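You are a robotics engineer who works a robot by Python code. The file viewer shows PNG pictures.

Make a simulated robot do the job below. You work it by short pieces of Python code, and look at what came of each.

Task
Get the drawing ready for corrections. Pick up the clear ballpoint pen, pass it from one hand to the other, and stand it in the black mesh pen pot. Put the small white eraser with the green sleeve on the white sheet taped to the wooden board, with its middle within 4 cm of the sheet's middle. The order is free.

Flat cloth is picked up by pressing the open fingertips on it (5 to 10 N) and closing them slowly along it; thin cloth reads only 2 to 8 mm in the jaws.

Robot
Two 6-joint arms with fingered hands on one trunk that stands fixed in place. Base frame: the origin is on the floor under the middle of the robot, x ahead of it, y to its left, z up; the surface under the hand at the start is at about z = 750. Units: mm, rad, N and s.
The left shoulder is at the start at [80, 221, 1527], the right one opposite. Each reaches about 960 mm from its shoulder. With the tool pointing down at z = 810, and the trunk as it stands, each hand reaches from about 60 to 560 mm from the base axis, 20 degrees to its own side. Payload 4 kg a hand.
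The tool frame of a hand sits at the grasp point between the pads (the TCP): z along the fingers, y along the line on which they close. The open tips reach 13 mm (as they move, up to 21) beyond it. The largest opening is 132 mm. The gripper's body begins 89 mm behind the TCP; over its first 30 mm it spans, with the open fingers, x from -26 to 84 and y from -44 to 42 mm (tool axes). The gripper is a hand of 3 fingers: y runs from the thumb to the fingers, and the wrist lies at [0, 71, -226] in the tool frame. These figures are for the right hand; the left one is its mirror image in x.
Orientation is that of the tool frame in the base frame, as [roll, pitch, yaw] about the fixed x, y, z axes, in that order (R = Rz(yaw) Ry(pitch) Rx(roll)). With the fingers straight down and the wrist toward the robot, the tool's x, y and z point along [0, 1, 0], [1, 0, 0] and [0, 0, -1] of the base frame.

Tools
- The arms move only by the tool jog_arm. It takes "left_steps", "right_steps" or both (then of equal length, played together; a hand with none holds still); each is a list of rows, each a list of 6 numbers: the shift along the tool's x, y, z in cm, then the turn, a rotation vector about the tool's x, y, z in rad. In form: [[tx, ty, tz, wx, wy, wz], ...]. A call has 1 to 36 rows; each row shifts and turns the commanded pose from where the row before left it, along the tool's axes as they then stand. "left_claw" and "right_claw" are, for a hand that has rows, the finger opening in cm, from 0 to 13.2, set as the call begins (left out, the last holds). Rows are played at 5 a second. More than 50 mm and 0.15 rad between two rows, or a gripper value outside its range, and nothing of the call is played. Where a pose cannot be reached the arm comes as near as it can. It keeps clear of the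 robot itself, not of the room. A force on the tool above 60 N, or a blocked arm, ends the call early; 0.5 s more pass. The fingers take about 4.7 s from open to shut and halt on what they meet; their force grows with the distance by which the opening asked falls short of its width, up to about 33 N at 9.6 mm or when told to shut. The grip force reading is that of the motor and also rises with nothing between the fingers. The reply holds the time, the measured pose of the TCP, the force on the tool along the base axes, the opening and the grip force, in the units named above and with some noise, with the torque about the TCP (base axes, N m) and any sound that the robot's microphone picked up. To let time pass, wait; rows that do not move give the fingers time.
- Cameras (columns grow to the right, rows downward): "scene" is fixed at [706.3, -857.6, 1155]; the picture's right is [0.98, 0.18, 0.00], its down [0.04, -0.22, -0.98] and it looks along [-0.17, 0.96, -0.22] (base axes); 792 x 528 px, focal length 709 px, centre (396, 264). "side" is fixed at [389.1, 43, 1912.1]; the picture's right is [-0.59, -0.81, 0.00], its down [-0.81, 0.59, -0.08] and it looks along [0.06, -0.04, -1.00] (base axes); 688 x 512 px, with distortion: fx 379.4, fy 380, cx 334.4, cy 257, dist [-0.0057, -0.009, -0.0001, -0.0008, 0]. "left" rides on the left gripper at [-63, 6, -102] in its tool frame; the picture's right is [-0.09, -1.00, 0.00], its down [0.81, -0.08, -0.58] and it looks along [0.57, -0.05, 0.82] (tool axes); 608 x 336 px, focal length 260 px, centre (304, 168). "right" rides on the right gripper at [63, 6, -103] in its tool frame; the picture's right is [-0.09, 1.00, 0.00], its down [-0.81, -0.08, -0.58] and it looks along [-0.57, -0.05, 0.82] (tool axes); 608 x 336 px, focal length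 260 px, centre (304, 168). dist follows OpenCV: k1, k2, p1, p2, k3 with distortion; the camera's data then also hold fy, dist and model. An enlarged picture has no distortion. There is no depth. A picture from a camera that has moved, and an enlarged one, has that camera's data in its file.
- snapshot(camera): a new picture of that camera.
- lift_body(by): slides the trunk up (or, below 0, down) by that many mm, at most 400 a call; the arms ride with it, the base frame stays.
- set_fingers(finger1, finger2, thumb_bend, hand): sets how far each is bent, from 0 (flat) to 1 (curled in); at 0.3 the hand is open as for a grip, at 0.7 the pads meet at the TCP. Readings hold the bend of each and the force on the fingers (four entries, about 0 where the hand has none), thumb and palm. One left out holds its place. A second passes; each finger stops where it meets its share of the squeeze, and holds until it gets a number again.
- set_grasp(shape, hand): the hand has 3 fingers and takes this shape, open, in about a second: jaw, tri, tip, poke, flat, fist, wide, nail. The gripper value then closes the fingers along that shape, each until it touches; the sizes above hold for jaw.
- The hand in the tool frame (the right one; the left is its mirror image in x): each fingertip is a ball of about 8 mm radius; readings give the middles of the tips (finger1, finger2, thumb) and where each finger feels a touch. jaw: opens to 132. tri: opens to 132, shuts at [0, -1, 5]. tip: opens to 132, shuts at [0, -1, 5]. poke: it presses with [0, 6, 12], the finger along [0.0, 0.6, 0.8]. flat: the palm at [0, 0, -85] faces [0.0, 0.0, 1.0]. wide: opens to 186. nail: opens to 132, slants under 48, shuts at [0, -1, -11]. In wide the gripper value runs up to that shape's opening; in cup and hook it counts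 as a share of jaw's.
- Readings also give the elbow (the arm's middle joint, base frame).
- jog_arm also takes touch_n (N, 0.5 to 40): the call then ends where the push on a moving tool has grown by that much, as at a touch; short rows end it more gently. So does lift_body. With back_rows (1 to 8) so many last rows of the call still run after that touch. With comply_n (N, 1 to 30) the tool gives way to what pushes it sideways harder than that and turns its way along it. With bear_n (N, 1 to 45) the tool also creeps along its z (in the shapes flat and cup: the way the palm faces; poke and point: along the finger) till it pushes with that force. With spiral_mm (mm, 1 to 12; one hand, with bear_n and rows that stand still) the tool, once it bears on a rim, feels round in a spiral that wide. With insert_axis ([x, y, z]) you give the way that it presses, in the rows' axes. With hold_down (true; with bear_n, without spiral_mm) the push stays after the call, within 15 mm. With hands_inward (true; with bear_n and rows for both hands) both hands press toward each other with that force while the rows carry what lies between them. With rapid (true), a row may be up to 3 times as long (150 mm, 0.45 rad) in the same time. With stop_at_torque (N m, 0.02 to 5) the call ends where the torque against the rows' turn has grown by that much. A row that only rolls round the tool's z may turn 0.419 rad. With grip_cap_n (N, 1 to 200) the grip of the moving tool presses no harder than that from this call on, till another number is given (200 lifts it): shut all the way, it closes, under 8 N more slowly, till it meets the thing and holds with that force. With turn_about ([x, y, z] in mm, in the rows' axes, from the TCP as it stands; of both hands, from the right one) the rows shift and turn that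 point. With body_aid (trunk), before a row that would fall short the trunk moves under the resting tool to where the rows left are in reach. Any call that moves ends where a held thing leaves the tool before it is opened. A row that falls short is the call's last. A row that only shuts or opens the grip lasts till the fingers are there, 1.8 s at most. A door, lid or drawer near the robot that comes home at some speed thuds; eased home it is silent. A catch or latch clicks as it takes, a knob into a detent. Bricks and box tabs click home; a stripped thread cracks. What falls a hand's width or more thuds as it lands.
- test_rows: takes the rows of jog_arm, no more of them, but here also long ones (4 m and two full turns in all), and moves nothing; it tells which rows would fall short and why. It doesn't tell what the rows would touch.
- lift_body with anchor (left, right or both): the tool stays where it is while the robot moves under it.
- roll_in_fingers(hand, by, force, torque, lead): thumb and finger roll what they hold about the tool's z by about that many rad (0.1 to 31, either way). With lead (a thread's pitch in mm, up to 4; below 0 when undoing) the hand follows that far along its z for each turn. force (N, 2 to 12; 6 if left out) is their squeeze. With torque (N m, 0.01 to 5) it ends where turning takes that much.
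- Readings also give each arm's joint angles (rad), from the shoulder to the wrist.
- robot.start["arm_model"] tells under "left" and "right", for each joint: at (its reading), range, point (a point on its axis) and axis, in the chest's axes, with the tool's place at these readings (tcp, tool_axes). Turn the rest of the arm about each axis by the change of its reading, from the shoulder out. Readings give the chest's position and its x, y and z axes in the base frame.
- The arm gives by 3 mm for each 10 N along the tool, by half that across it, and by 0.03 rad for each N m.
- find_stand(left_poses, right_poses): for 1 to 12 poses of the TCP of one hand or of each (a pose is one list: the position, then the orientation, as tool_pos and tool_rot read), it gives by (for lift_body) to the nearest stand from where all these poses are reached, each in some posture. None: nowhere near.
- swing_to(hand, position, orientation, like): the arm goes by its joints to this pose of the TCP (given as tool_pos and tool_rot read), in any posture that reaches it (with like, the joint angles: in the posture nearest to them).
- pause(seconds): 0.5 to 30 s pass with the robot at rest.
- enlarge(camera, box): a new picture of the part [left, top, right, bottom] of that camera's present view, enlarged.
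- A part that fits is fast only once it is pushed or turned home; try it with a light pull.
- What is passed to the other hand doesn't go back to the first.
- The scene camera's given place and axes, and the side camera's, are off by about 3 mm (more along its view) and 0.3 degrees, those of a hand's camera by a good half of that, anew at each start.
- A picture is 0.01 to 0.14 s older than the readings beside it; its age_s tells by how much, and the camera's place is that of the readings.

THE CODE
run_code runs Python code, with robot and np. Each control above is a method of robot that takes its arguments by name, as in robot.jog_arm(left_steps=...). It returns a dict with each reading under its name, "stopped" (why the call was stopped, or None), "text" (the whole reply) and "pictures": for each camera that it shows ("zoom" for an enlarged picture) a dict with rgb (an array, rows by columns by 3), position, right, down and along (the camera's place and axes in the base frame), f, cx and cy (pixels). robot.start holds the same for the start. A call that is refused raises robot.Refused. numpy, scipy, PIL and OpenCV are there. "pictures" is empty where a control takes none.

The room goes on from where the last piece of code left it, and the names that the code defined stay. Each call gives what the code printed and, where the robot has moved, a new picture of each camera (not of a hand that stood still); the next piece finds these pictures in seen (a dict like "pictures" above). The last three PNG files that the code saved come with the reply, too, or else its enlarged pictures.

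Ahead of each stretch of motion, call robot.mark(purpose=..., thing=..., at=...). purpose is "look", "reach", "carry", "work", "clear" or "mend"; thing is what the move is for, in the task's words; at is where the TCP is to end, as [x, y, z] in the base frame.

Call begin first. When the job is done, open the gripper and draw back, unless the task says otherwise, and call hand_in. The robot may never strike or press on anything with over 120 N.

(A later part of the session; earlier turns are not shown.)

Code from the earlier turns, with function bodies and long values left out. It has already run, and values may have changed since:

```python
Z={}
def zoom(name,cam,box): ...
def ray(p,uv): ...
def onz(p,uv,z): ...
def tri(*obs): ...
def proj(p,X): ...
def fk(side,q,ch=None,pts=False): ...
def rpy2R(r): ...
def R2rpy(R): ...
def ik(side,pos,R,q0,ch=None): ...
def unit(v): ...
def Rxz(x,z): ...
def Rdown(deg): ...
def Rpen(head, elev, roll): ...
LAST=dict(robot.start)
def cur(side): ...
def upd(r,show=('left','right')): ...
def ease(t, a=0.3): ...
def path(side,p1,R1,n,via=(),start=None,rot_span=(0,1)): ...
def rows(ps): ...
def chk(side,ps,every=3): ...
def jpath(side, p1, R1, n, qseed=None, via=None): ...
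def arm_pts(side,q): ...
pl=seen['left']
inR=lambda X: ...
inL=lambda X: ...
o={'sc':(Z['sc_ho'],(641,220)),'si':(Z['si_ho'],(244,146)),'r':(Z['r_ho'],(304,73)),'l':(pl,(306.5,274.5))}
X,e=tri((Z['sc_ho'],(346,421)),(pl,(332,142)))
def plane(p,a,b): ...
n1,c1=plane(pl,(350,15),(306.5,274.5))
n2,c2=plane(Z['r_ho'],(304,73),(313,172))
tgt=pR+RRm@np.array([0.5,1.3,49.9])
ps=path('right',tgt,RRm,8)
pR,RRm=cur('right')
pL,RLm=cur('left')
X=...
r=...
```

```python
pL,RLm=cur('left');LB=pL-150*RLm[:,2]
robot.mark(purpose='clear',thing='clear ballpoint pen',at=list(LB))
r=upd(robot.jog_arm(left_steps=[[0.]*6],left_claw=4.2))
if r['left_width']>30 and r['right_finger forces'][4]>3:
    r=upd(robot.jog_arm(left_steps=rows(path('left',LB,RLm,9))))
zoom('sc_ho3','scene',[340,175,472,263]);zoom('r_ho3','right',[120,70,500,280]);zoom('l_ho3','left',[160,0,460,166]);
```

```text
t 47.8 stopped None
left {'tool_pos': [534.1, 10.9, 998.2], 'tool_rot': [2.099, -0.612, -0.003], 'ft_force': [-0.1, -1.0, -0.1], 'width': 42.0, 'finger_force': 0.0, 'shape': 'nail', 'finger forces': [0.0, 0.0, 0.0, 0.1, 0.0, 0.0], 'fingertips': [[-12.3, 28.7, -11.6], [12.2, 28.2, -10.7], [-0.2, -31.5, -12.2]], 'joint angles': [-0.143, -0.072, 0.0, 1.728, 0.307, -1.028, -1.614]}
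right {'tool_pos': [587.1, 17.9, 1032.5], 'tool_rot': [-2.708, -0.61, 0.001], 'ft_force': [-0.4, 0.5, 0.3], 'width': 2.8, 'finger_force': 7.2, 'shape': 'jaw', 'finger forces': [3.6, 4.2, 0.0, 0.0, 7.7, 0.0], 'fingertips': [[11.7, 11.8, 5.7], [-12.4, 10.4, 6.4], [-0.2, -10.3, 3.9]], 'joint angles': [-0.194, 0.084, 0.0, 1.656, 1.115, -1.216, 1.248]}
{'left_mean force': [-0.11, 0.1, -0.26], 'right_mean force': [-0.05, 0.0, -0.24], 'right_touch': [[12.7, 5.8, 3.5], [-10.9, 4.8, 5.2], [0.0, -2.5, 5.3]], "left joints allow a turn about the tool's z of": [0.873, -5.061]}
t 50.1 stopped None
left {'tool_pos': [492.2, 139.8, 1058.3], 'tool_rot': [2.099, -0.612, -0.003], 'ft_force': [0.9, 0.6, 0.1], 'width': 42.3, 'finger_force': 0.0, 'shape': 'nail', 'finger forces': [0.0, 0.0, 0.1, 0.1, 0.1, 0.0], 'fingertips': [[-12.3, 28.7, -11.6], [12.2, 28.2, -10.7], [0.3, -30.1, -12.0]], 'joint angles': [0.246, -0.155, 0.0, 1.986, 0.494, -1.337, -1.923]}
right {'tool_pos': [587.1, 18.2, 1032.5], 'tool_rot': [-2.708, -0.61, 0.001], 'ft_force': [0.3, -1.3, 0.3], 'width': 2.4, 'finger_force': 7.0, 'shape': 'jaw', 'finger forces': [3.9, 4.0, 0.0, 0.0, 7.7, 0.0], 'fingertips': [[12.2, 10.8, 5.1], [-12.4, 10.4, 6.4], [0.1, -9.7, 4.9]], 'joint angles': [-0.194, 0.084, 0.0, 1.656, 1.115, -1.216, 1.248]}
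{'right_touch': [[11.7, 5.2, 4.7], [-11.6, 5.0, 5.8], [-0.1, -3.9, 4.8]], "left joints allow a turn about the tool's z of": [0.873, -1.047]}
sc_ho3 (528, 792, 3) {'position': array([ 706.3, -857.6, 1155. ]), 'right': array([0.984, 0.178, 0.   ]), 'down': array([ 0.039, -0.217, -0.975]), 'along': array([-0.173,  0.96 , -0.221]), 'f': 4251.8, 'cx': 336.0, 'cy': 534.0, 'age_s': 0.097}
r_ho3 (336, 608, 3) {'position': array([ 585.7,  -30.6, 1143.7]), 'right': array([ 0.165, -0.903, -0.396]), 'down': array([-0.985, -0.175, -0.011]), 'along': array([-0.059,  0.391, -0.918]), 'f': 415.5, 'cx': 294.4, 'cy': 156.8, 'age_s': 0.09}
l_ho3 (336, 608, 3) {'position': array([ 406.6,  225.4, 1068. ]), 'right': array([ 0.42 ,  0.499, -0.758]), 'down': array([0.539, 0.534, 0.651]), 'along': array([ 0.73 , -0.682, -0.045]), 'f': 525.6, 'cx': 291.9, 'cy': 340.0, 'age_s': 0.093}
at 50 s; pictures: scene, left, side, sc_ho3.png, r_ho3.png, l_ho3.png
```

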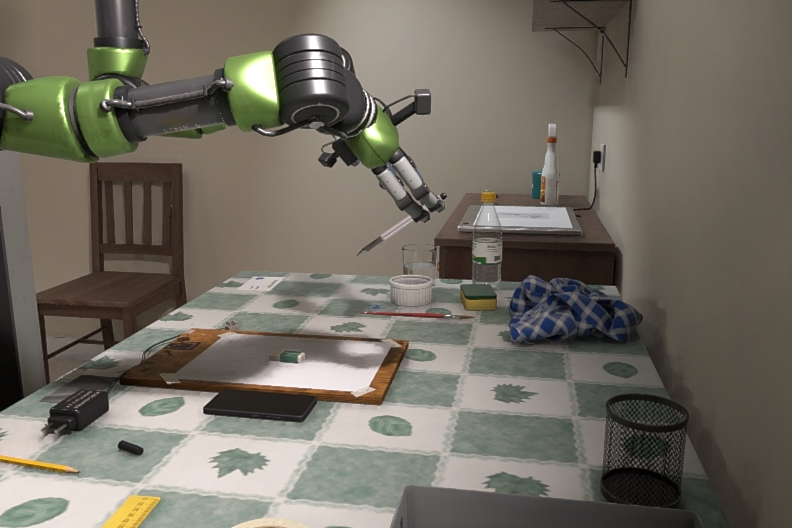

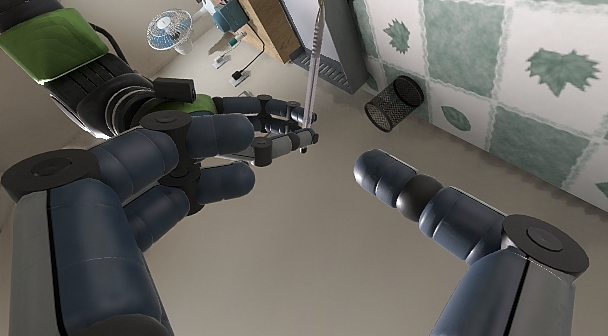

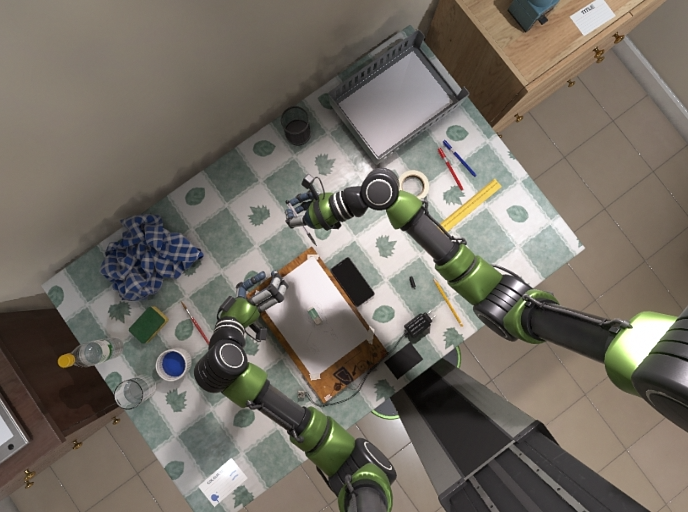

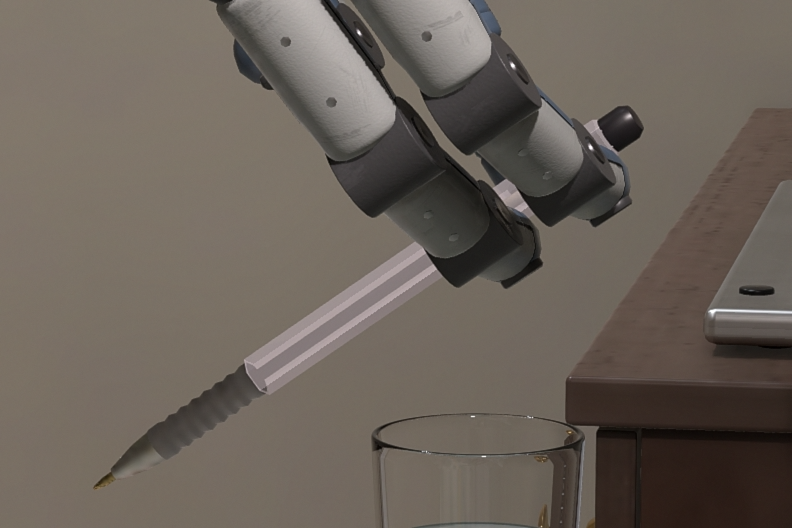

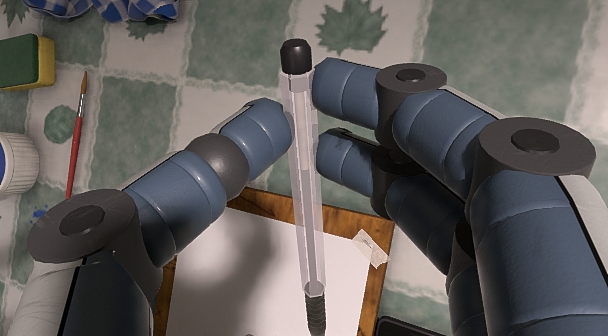

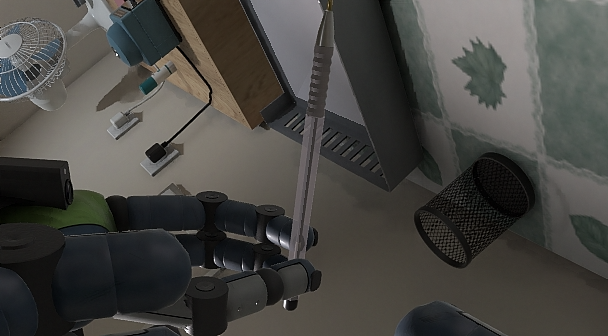

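```python
pR,RRm=cur('right')
A,e=tri((Z['sc_ho3'],(258,375)),(Z['r_ho3'],(315,291)),(Z['l_ho3'],(315,116)));print('grip end',inR(A),e)
B,e=tri((Z['sc_ho3'],(621,128)),(Z['r_ho3'],(296,58)),(Z['l_ho3'],(290,302)));print('cap',inR(B),e)
d=unit(inR(A)-inR(B));TIP=inR(A)+d*46;print(d,TIP)
print('pot',tri((Z['sc_pot'],(405,113)),(Z['si_pot'],(329,225)),(Z['l_ho3'],(441,238))))
Rp=Rpen(0,73,0);TIPG=np.array([830,-146.5,757.]);fin=TIPG-Rp@TIP;print(fin)
up=fin+[0,0,206]
ps=path('right',up,Rp,19)
chk('right',ps)
print(ik('right',fin,Rp,[0,.68,0,.55,1.5,-.7,0],np.array(LAST['chest position'])+[0,0,-190]))
t=robot.test_rows(right_steps=rows(ps))['text'];print(t)
if 'every row is in reach' in t:
    robot.mark(purpose='carry',thing='clear ballpoint pen',at=list(fin))
    r=upd(robot.jog_arm(right_steps=rows(ps)),['right']);print(r['chest position'])
    zoom('sc_up','scene',[520,150,784,326]);zoom('si_up','side',[240,62,355,148]);
```

```text
grip end [-74.981   1.019   3.263] [3.7, 3.3, 1.6]
cap [21.537  2.688  2.236] [2.0, 1.4, 0.7]
[-1.    -0.017  0.011] [-120.971    0.224    3.753]
pot (array([ 840.362, -147.059,  846.705]), [1.8, 2.9, 3.8])
[ 861.78  -146.276  873.782]
max step 21.78251673257753 0.05311483173715344
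0 [ 587.   18. 1032.] [-0.19  0.1   0.    1.64  1.12 -1.21  1.24] 0.0
3 [ 609.    5. 1036.] [-0.17  0.12  0.    1.61  1.1  -1.19  1.2 ] 0.0
6 [ 660.  -25. 1045.] [-0.13  0.18  0.    1.54  1.08 -1.12  1.08] 0.0
9 [ 715.  -59. 1055.] [-0.09  0.26  0.    1.43  1.08 -1.02  0.93] 0.0
12 [ 771.  -92. 1064.] [-0.05  0.35  0.    1.27  1.13 -0.91  0.74] 0.0
15 [ 825. -124. 1073.] [-0.03  0.47  0.    1.05  1.24 -0.78  0.48] 0.0
18 [ 859. -145. 1079.] [-0.01  0.57  0.    0.86  1.38 -0.71  0.25] 0.0
19 [ 862. -146. 1080.] [-0.01  0.58  0.    0.84  1.4  -0.7   0.23] 0.0
(array([-0.007,  0.599,  0.   ,  0.758,  1.472, -0.695,  0.131]), np.float64(6.4432824579453644e-12))
every row is in reach
right fingertips at the last pose, as now bent (base frame): [[871.0, -157.0, 1090.0], [865.0, -157.0, 1067.0], [868.0, -136.0, 1079.0]]
t 54.9 stopped None
right {'tool_pos': [861.3, -146.2, 1079.6], 'tool_rot': [-3.131, -1.271, -0.008], 'ft_force': [-0.5, 0.6, -0.5], 'width': 2.8, 'finger_force': 7.2, 'shape': 'jaw', 'finger forces': [3.2, 4.1, 0.0, 0.0, 7.4, 0.0], 'fingertips': [[12.2, 10.8, 5.1], [-12.2, 10.2, 5.9], [0.1, -9.7, 4.9]], 'joint angles': [-0.007, 0.553, 0.0, 0.894, 1.37, -0.712, 0.267]}
{'right_touch': [[11.9, 4.8, 3.8], [-10.3, 4.3, 4.8], [0.3, -2.5, 5.0]], "right joints allow a turn about the tool's z of": [1.047, -4.538]}
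[2.8, 0.2, 1527.8]
sc_up (528, 792, 3) {'position': array([ 706.3, -857.6, 1155. ]), 'right': array([0.984, 0.178, 0.   ]), 'down': array([ 0.039, -0.217, -0.975]), 'along': array([-0.173,  0.96 , -0.221]), 'f': 2125.9, 'cx': -372.0, 'cy': 342.0, 'age_s': 0.076}
si_up (510, 688, 3) {'position': array([ 389.1,   43. , 1912.1]), 'right': array([-0.589, -0.808,  0.   ]), 'down': array([-0.806,  0.587, -0.076]), 'along': array([ 0.061, -0.045, -0.997]), 'f': 2241.3, 'cx': 561.7, 'cy': 1152.7, 'age_s': 0.082}
at 55 s; pictures: scene, right, side, sc_up.png, si_up.png
```

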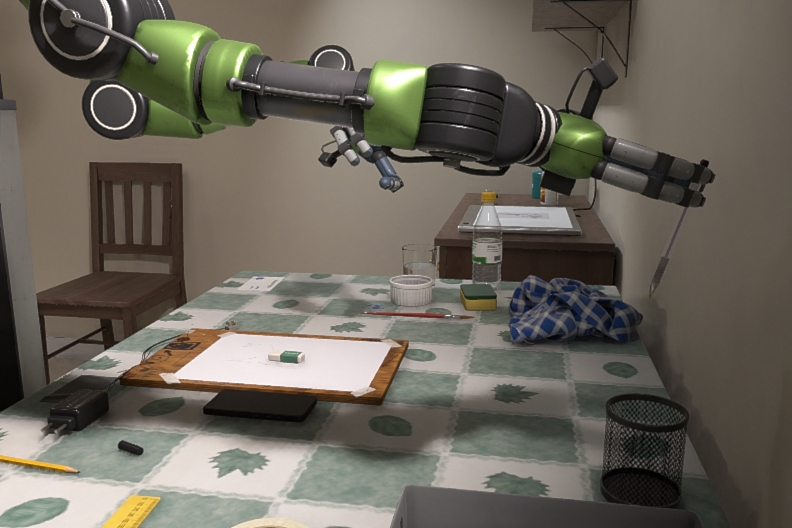

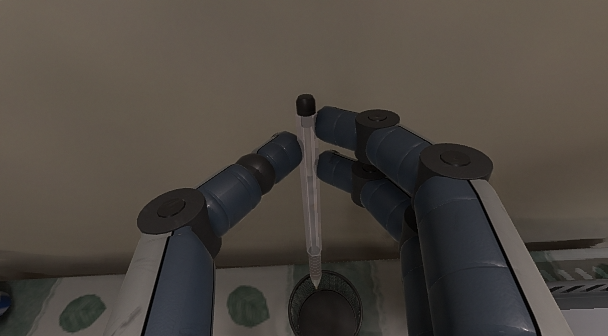

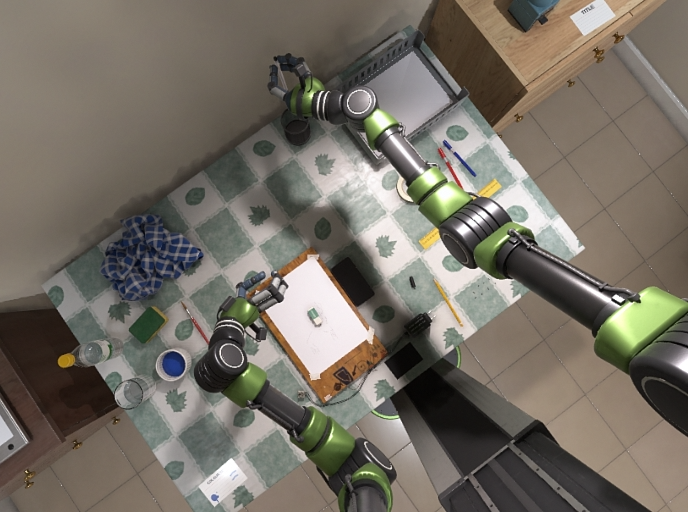

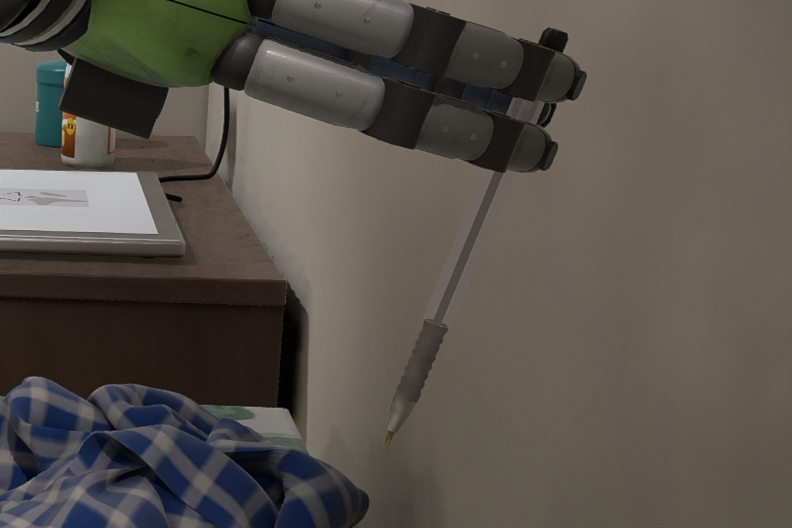

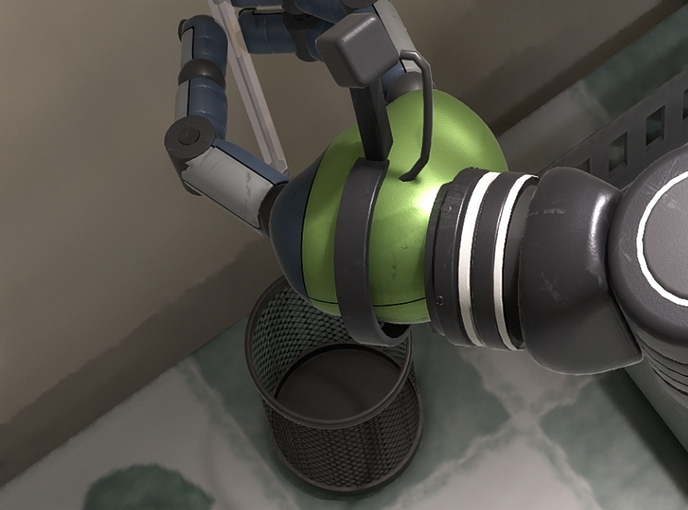

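```python
pR,RRm=cur('right')
T,e=tri((Z['sc_up'],(387,447)),(seen['right'],(316.5,290)));print('tip',T,e,inR(T))
C,e=tri((Z['sc_pot'],(405,113)),(seen['right'],(325,306)));print('pot',C,e)
if np.linalg.norm((T-C)[:2])<20:
    robot.mark(purpose='carry',thing='clear ballpoint pen',at=list(fin))
    r=upd(robot.lift_body(by=-190))
    zoom('sc_in','scene',[510,320,810,520]);zoom('r_in','right',[170,150,470,336]);
```

```text
tip [ 830.491 -142.969  964.62 ] [2.9, 2.9] [-118.957   -2.937    4.529]
pot [ 838.365 -146.601  848.25 ] [1.7, 1.7]
t 57.7 stopped None
left {'tool_pos': [491.3, 140.0, 870.5], 'tool_rot': [2.099, -0.612, -0.003], 'ft_force': [-0.3, 0.4, -0.2], 'width': 42.3, 'finger_force': 0.2, 'shape': 'nail', 'finger forces': [0.0, 0.0, 0.0, 0.1, 0.0, 0.0], 'fingertips': [[-12.3, 28.7, -11.6], [12.2, 28.2, -10.7], [0.3, -30.1, -12.0]], 'joint angles': [0.248, -0.157, 0.0, 1.993, 0.496, -1.342, -1.923]}
right {'tool_pos': [862.3, -146.3, 891.0], 'tool_rot': [-3.13, -1.271, -0.007], 'ft_force': [0.3, 0.3, 0.2], 'width': 2.8, 'finger_force': 7.5, 'shape': 'jaw', 'finger forces': [3.4, 4.1, 0.0, 0.0, 7.4, 0.0], 'fingertips': [[12.2, 10.8, 5.1], [-12.2, 10.2, 5.9], [0.1, -9.7, 4.9]], 'joint angles': [-0.007, 0.553, 0.0, 0.897, 1.365, -0.714, 0.272]}
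{'right_touch': [[12.0, 5.1, 4.2], [-10.4, 4.3, 5.1], [0.1, -2.6, 5.9]]}
Traceback (most recent call last):
  File "code31", line 8, in <module>
    zoom('sc_in','scene',[510,320,810,520]);zoom('r_in','right',[170,150,470,336]);
    ~~~~^^^^^^^^^^^^^^^^^^^^^^^^^^^^^^^^^^^
  File "code1", line 10, in zoom
    r=robot.enlarge(camera=cam,box=box)
Refused: 810 is not a number from 0 to 792
at 58 s; pictures: scene, right, left, side
```

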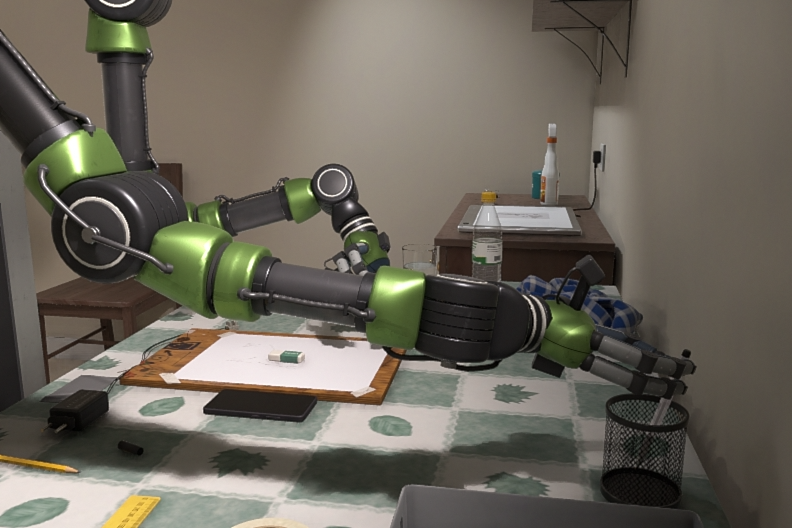

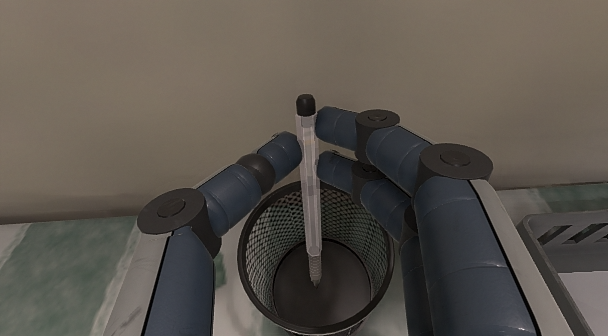

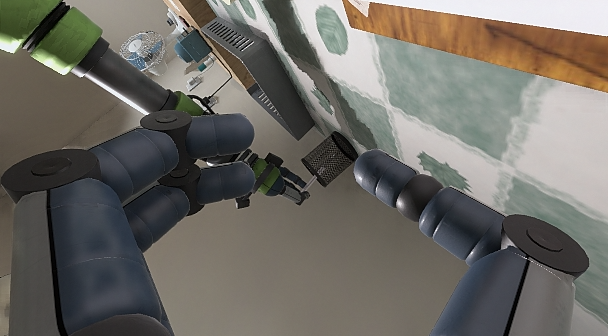

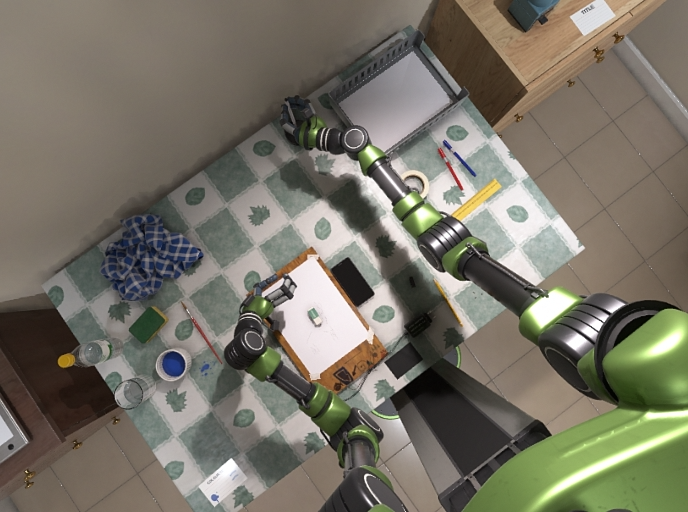

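```python
pR,RRm=cur('right')
rw=[[*map(float,RRm.T@np.array([0,0,-d])/10),0,0,0] for d in [3,4,4,3,2,1,1]]
r=upd(robot.jog_arm(right_steps=rw,touch_n=1.5),['right'])
zoom('sc_in','scene',[510,332,792,520]);zoom('r_in','right',[150,140,490,336]);
```

```text
t 59.5 stopped None
right {'tool_pos': [862.6, -145.1, 873.1], 'tool_rot': [-3.13, -1.271, -0.007], 'ft_force': [-0.7, -0.7, 0.0], 'width': 2.8, 'finger_force': 7.3, 'shape': 'jaw', 'finger forces': [3.3, 4.0, 0.1, 0.1, 7.4, 0.0], 'fingertips': [[12.2, 10.8, 5.1], [-12.2, 10.2, 5.9], [0.1, -9.7, 4.9]], 'joint angles': [-0.007, 0.574, 0.0, 0.81, 1.443, -0.702, 0.171]}
{'right_touch': [[12.0, 4.3, 4.4], [-10.6, 3.6, 5.3], [0.4, -3.3, 5.7]], "right joints allow a turn about the tool's z of": [1.047, -4.538]}
sc_in (528, 792, 3) {'position': array([ 706.3, -857.6, 1155. ]), 'right': array([0.984, 0.178, 0.   ]), 'down': array([ 0.039, -0.217, -0.975]), 'along': array([-0.173,  0.96 , -0.221]), 'f': 1990.2, 'cx': -320.2, 'cy': -191.0, 'age_s': 0.098}
r_in (336, 608, 3) {'position': array([ 781.7, -150.9,  962.8]), 'right': array([-0.025, -0.996, -0.091]), 'down': array([-0.79 ,  0.076, -0.608]), 'along': array([ 0.612,  0.057, -0.789]), 'f': 445.2, 'cx': 276.6, 'cy': 48.0, 'age_s': 0.091}
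at 59 s; pictures: scene, right, side, sc_in.png, r_in.png
```

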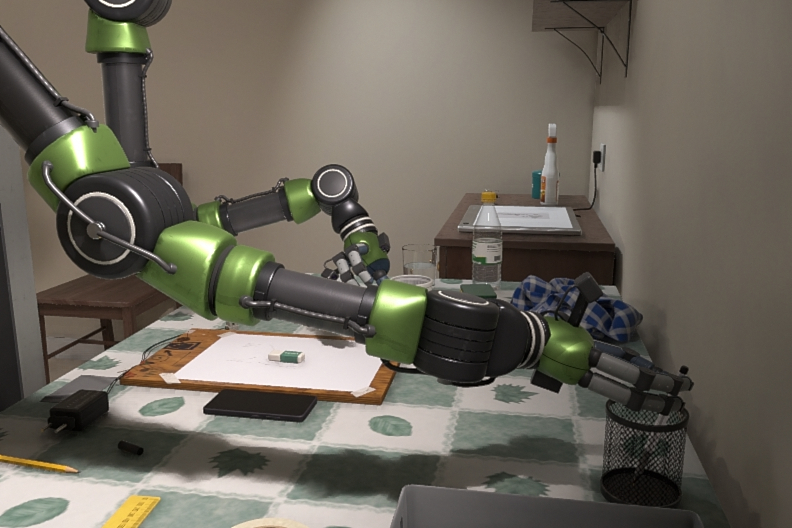

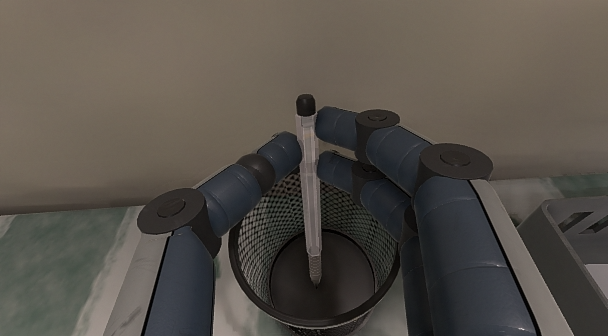

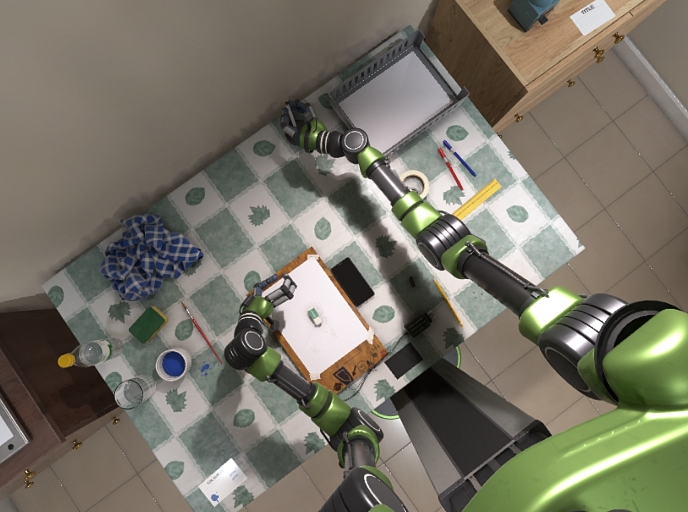

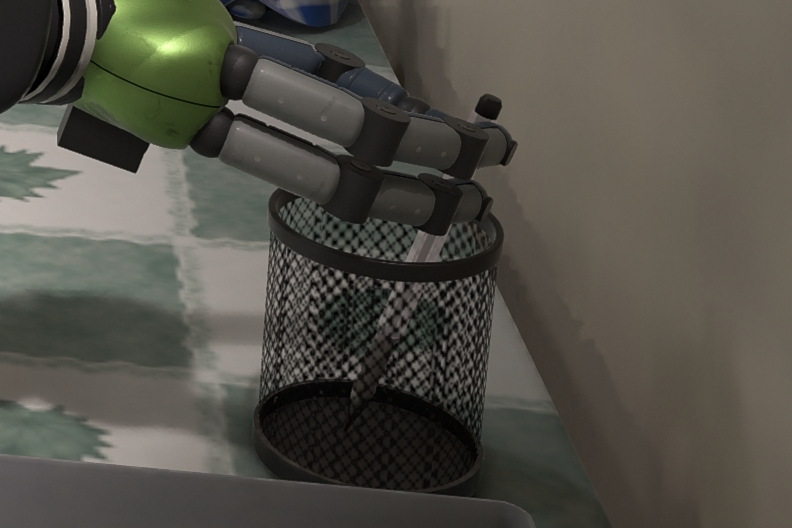

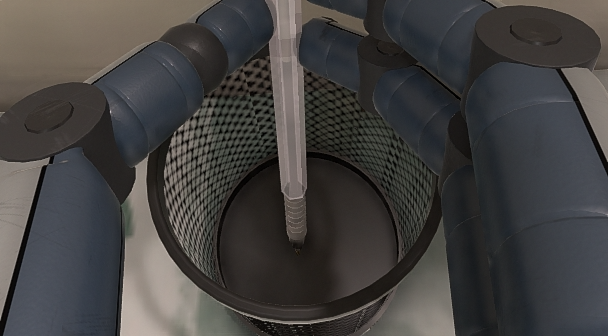

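```python
pR,RRm=cur('right');back=pR+np.array([-120,0,90.])
robot.mark(purpose='clear',thing='clear ballpoint pen',at=list(back))
r=upd(robot.jog_arm(right_steps=[[0.]*6],right_claw=3.6),['right'])
zoom('sc_in','scene',[510,332,792,520]);
```

```text
t 60.8 stopped None
right {'tool_pos': [862.7, -145.2, 872.9], 'tool_rot': [-3.13, -1.271, -0.007], 'ft_force': [-0.6, -0.5, -0.1], 'width': 35.5, 'finger_force': 0.0, 'shape': 'jaw', 'finger forces': [0.1, 0.1, 0.1, 0.0, 0.1, 0.1], 'fingertips': [[12.3, 25.7, 4.9], [-11.8, 26.0, 6.4], [-0.4, -27.2, 4.6]], 'joint angles': [-0.007, 0.574, 0.0, 0.808, 1.443, -0.702, 0.169]}
{'left_mean force': [0.03, 0.09, 0.01], 'right_mean force': [0.2, 0.0, 0.23], "right joints allow a turn about the tool's z of": [1.047, -4.538]}
sc_in (528, 792, 3) {'position': array([ 706.3, -857.6, 1155. ]), 'right': array([0.984, 0.178, 0.   ]), 'down': array([ 0.039, -0.217, -0.975]), 'along': array([-0.173,  0.96 , -0.221]), 'f': 1990.2, 'cx': -320.2, 'cy': -191.0, 'age_s': 0.085}
at 61 s; pictures: scene, right, side, sc_in.png
```

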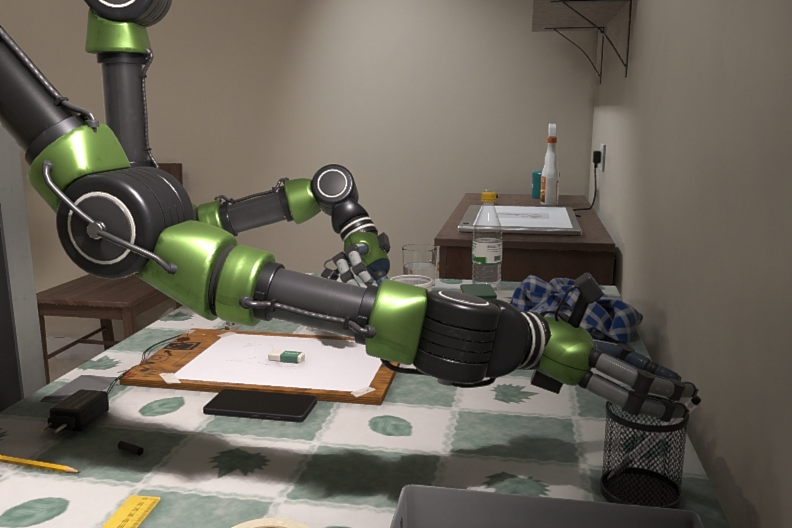

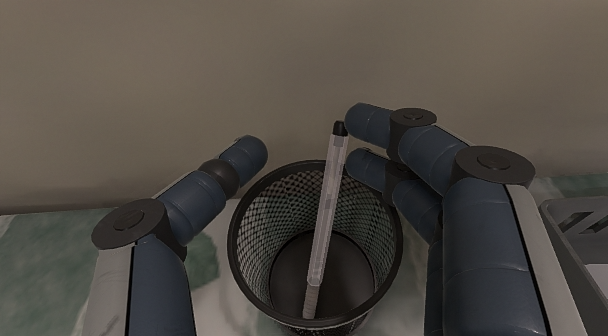

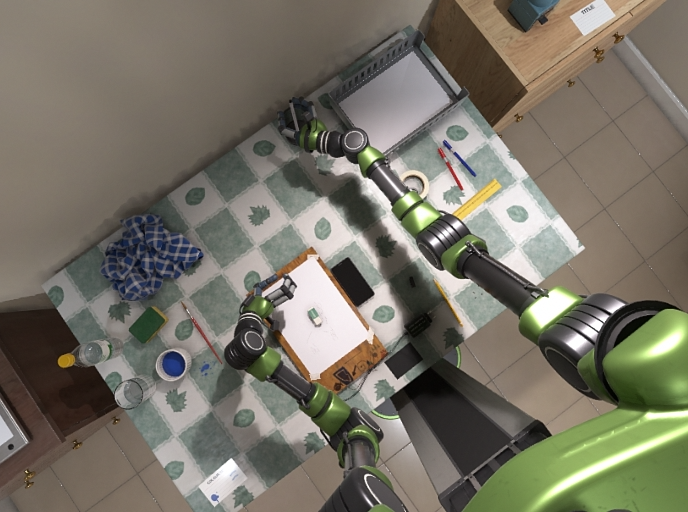

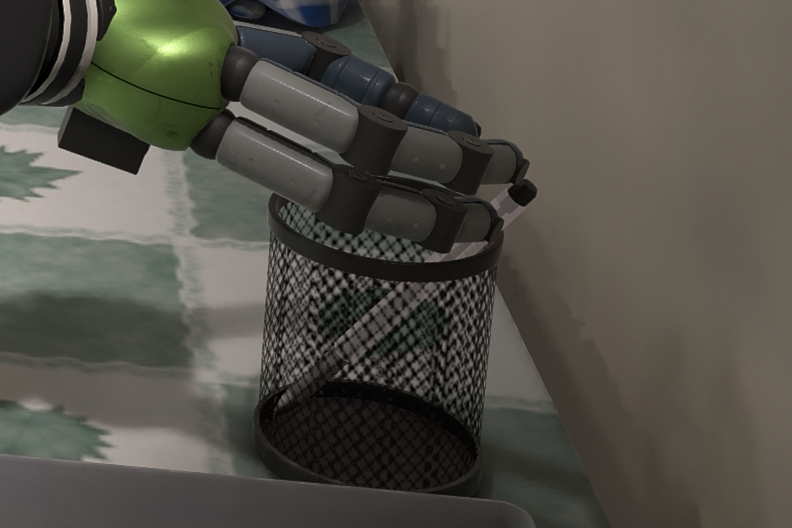

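```python
pR,RRm=cur('right');back=pR+np.array([-130,0,100.])
robot.mark(purpose='clear',thing='clear ballpoint pen',at=list(back))
ps=path('right',back,RRm,9)
t=robot.test_rows(right_steps=rows(ps))['text'];print(t)
if 'every row is in reach' in t:
    r=upd(robot.jog_arm(right_steps=rows(ps),right_claw=8.0))
zoom('sc_end','scene',[540,370,765,520]);zoom('si_end','side',[230,230,430,410]);zoom('si_end2','side',[240,82,355,168]);
```

```text
every row is in reach
right fingertips at the last pose, as now bent (base frame): [[741.0, -171.0, 982.0], [735.0, -171.0, 958.0], [736.0, -118.0, 971.0]]
t 63.1 stopped None
left {'tool_pos': [492.5, 140.0, 868.4], 'tool_rot': [2.099, -0.612, -0.003], 'ft_force': [1.1, -0.6, 0.0], 'width': 42.3, 'finger_force': 0.1, 'shape': 'nail', 'finger forces': [0.0, 0.1, 0.0, 0.0, 0.0, 0.1], 'fingertips': [[-12.3, 28.7, -11.6], [12.2, 28.2, -10.7], [0.3, -30.1, -12.0]], 'joint angles': [0.248, -0.155, 0.0, 1.988, 0.496, -1.34, -1.923]}
right {'tool_pos': [731.9, -144.2, 971.4], 'tool_rot': [-3.13, -1.271, -0.007], 'ft_force': [-0.6, -0.1, 0.2], 'width': 80.1, 'finger_force': 0.0, 'shape': 'jaw', 'finger forces': [0.0, 0.1, 0.0, 0.1, 0.1, 0.1], 'fingertips': [[12.5, 46.9, 5.1], [-11.4, 47.7, 6.3], [0.3, -48.7, 4.4]], 'joint angles': [-0.01, 0.157, 0.0, 1.721, 0.97, -0.883, 0.829]}
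{"right joints allow a turn about the tool's z of": [1.047, -4.712]}
sc_end (528, 792, 3) {'position': array([ 706.3, -857.6, 1155. ]), 'right': array([0.984, 0.178, 0.   ]), 'down': array([ 0.039, -0.217, -0.975]), 'along': array([-0.173,  0.96 , -0.221]), 'f': 2494.4, 'cx': -506.9, 'cy': -373.1, 'age_s': 0.081}
si_end (510, 688, 3) {'position': array([ 389.1,   43. , 1912.1]), 'right': array([-0.589, -0.808,  0.   ]), 'down': array([-0.806,  0.587, -0.076]), 'along': array([ 0.061, -0.045, -0.997]), 'f': 1073.7, 'cx': 356.1, 'cy': 76.3, 'age_s': 0.087}
si_end2 (510, 688, 3) {'position': array([ 389.1,   43. , 1912.1]), 'right': array([-0.589, -0.808,  0.   ]), 'down': array([-0.806,  0.587, -0.076]), 'along': array([ 0.061, -0.045, -0.997]), 'f': 2245.6, 'cx': 562.4, 'cy': 1035.7, 'age_s': 0.087}
at 63 s; pictures: scene, right, side, sc_end.png, si_end.png, si_end2.png
```

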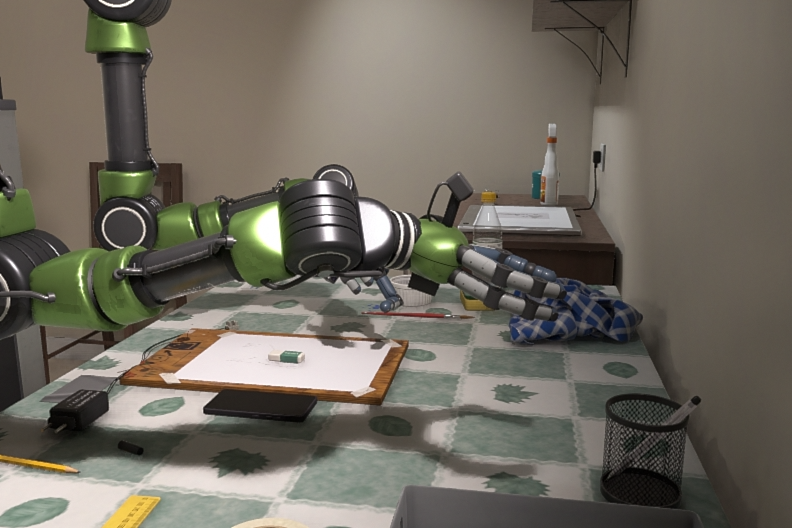

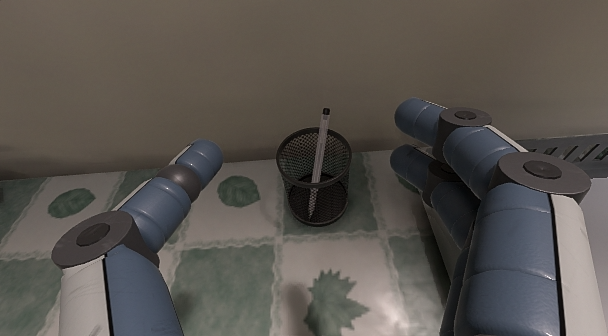

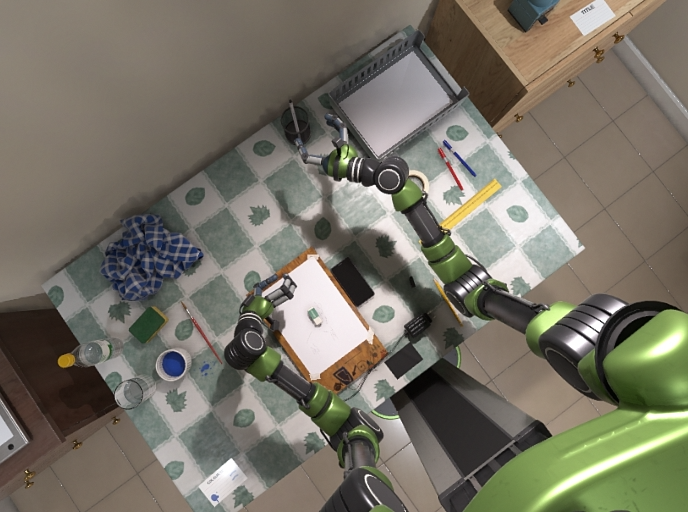

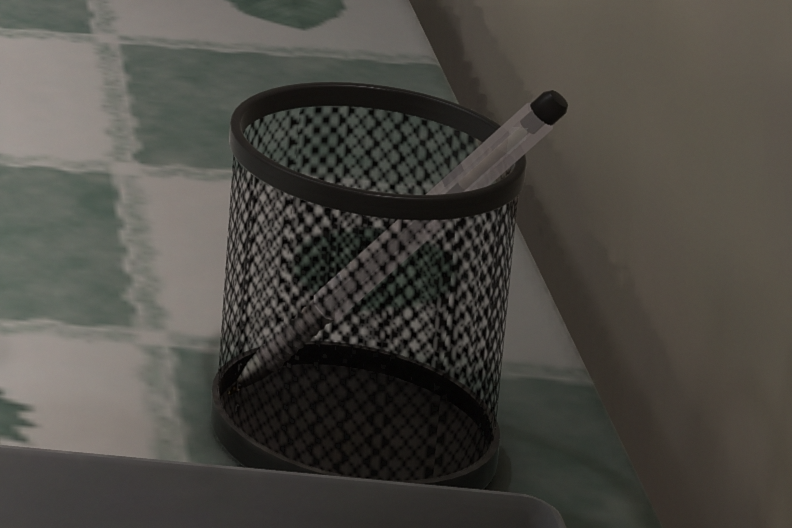

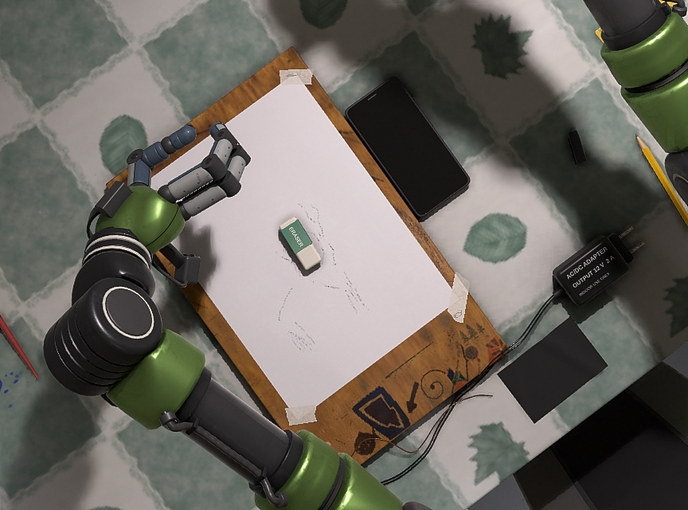

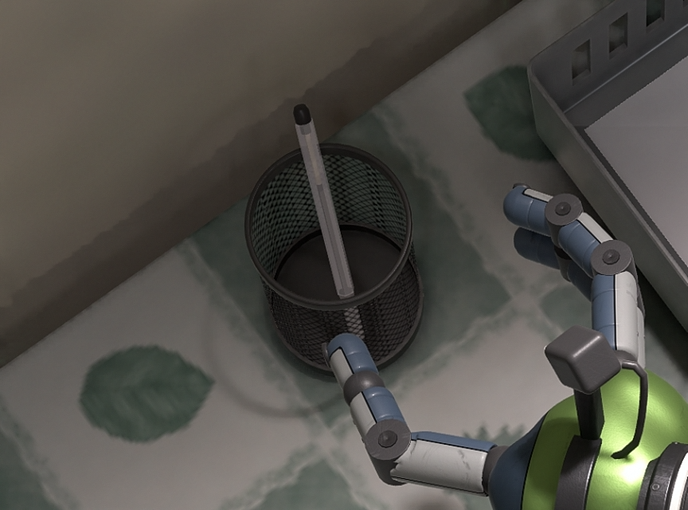

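```python
mid=np.mean([onz(Z['si_board'],uv,763) for uv in [(462,297),(297,68),(131,190),(302,418)]],0)
er=onz(Z['si_end'],(300,243),774);print(mid,er,np.linalg.norm((mid-er)[:2]))
print('pen cap',tri((Z['sc_end'],(549,107)),(Z['si_end2'],(302,114))))
```

```text
[353.833 145.331 763.   ] [351.951 142.941 774.   ] 3.042623534267224
pen cap (array([ 883.399, -163.881,  870.492]), [2.0, 2.0])
at 63 s; pictures: none, as the robot has not moved
```

Request:
hand_in()

```text
Handed in.
```

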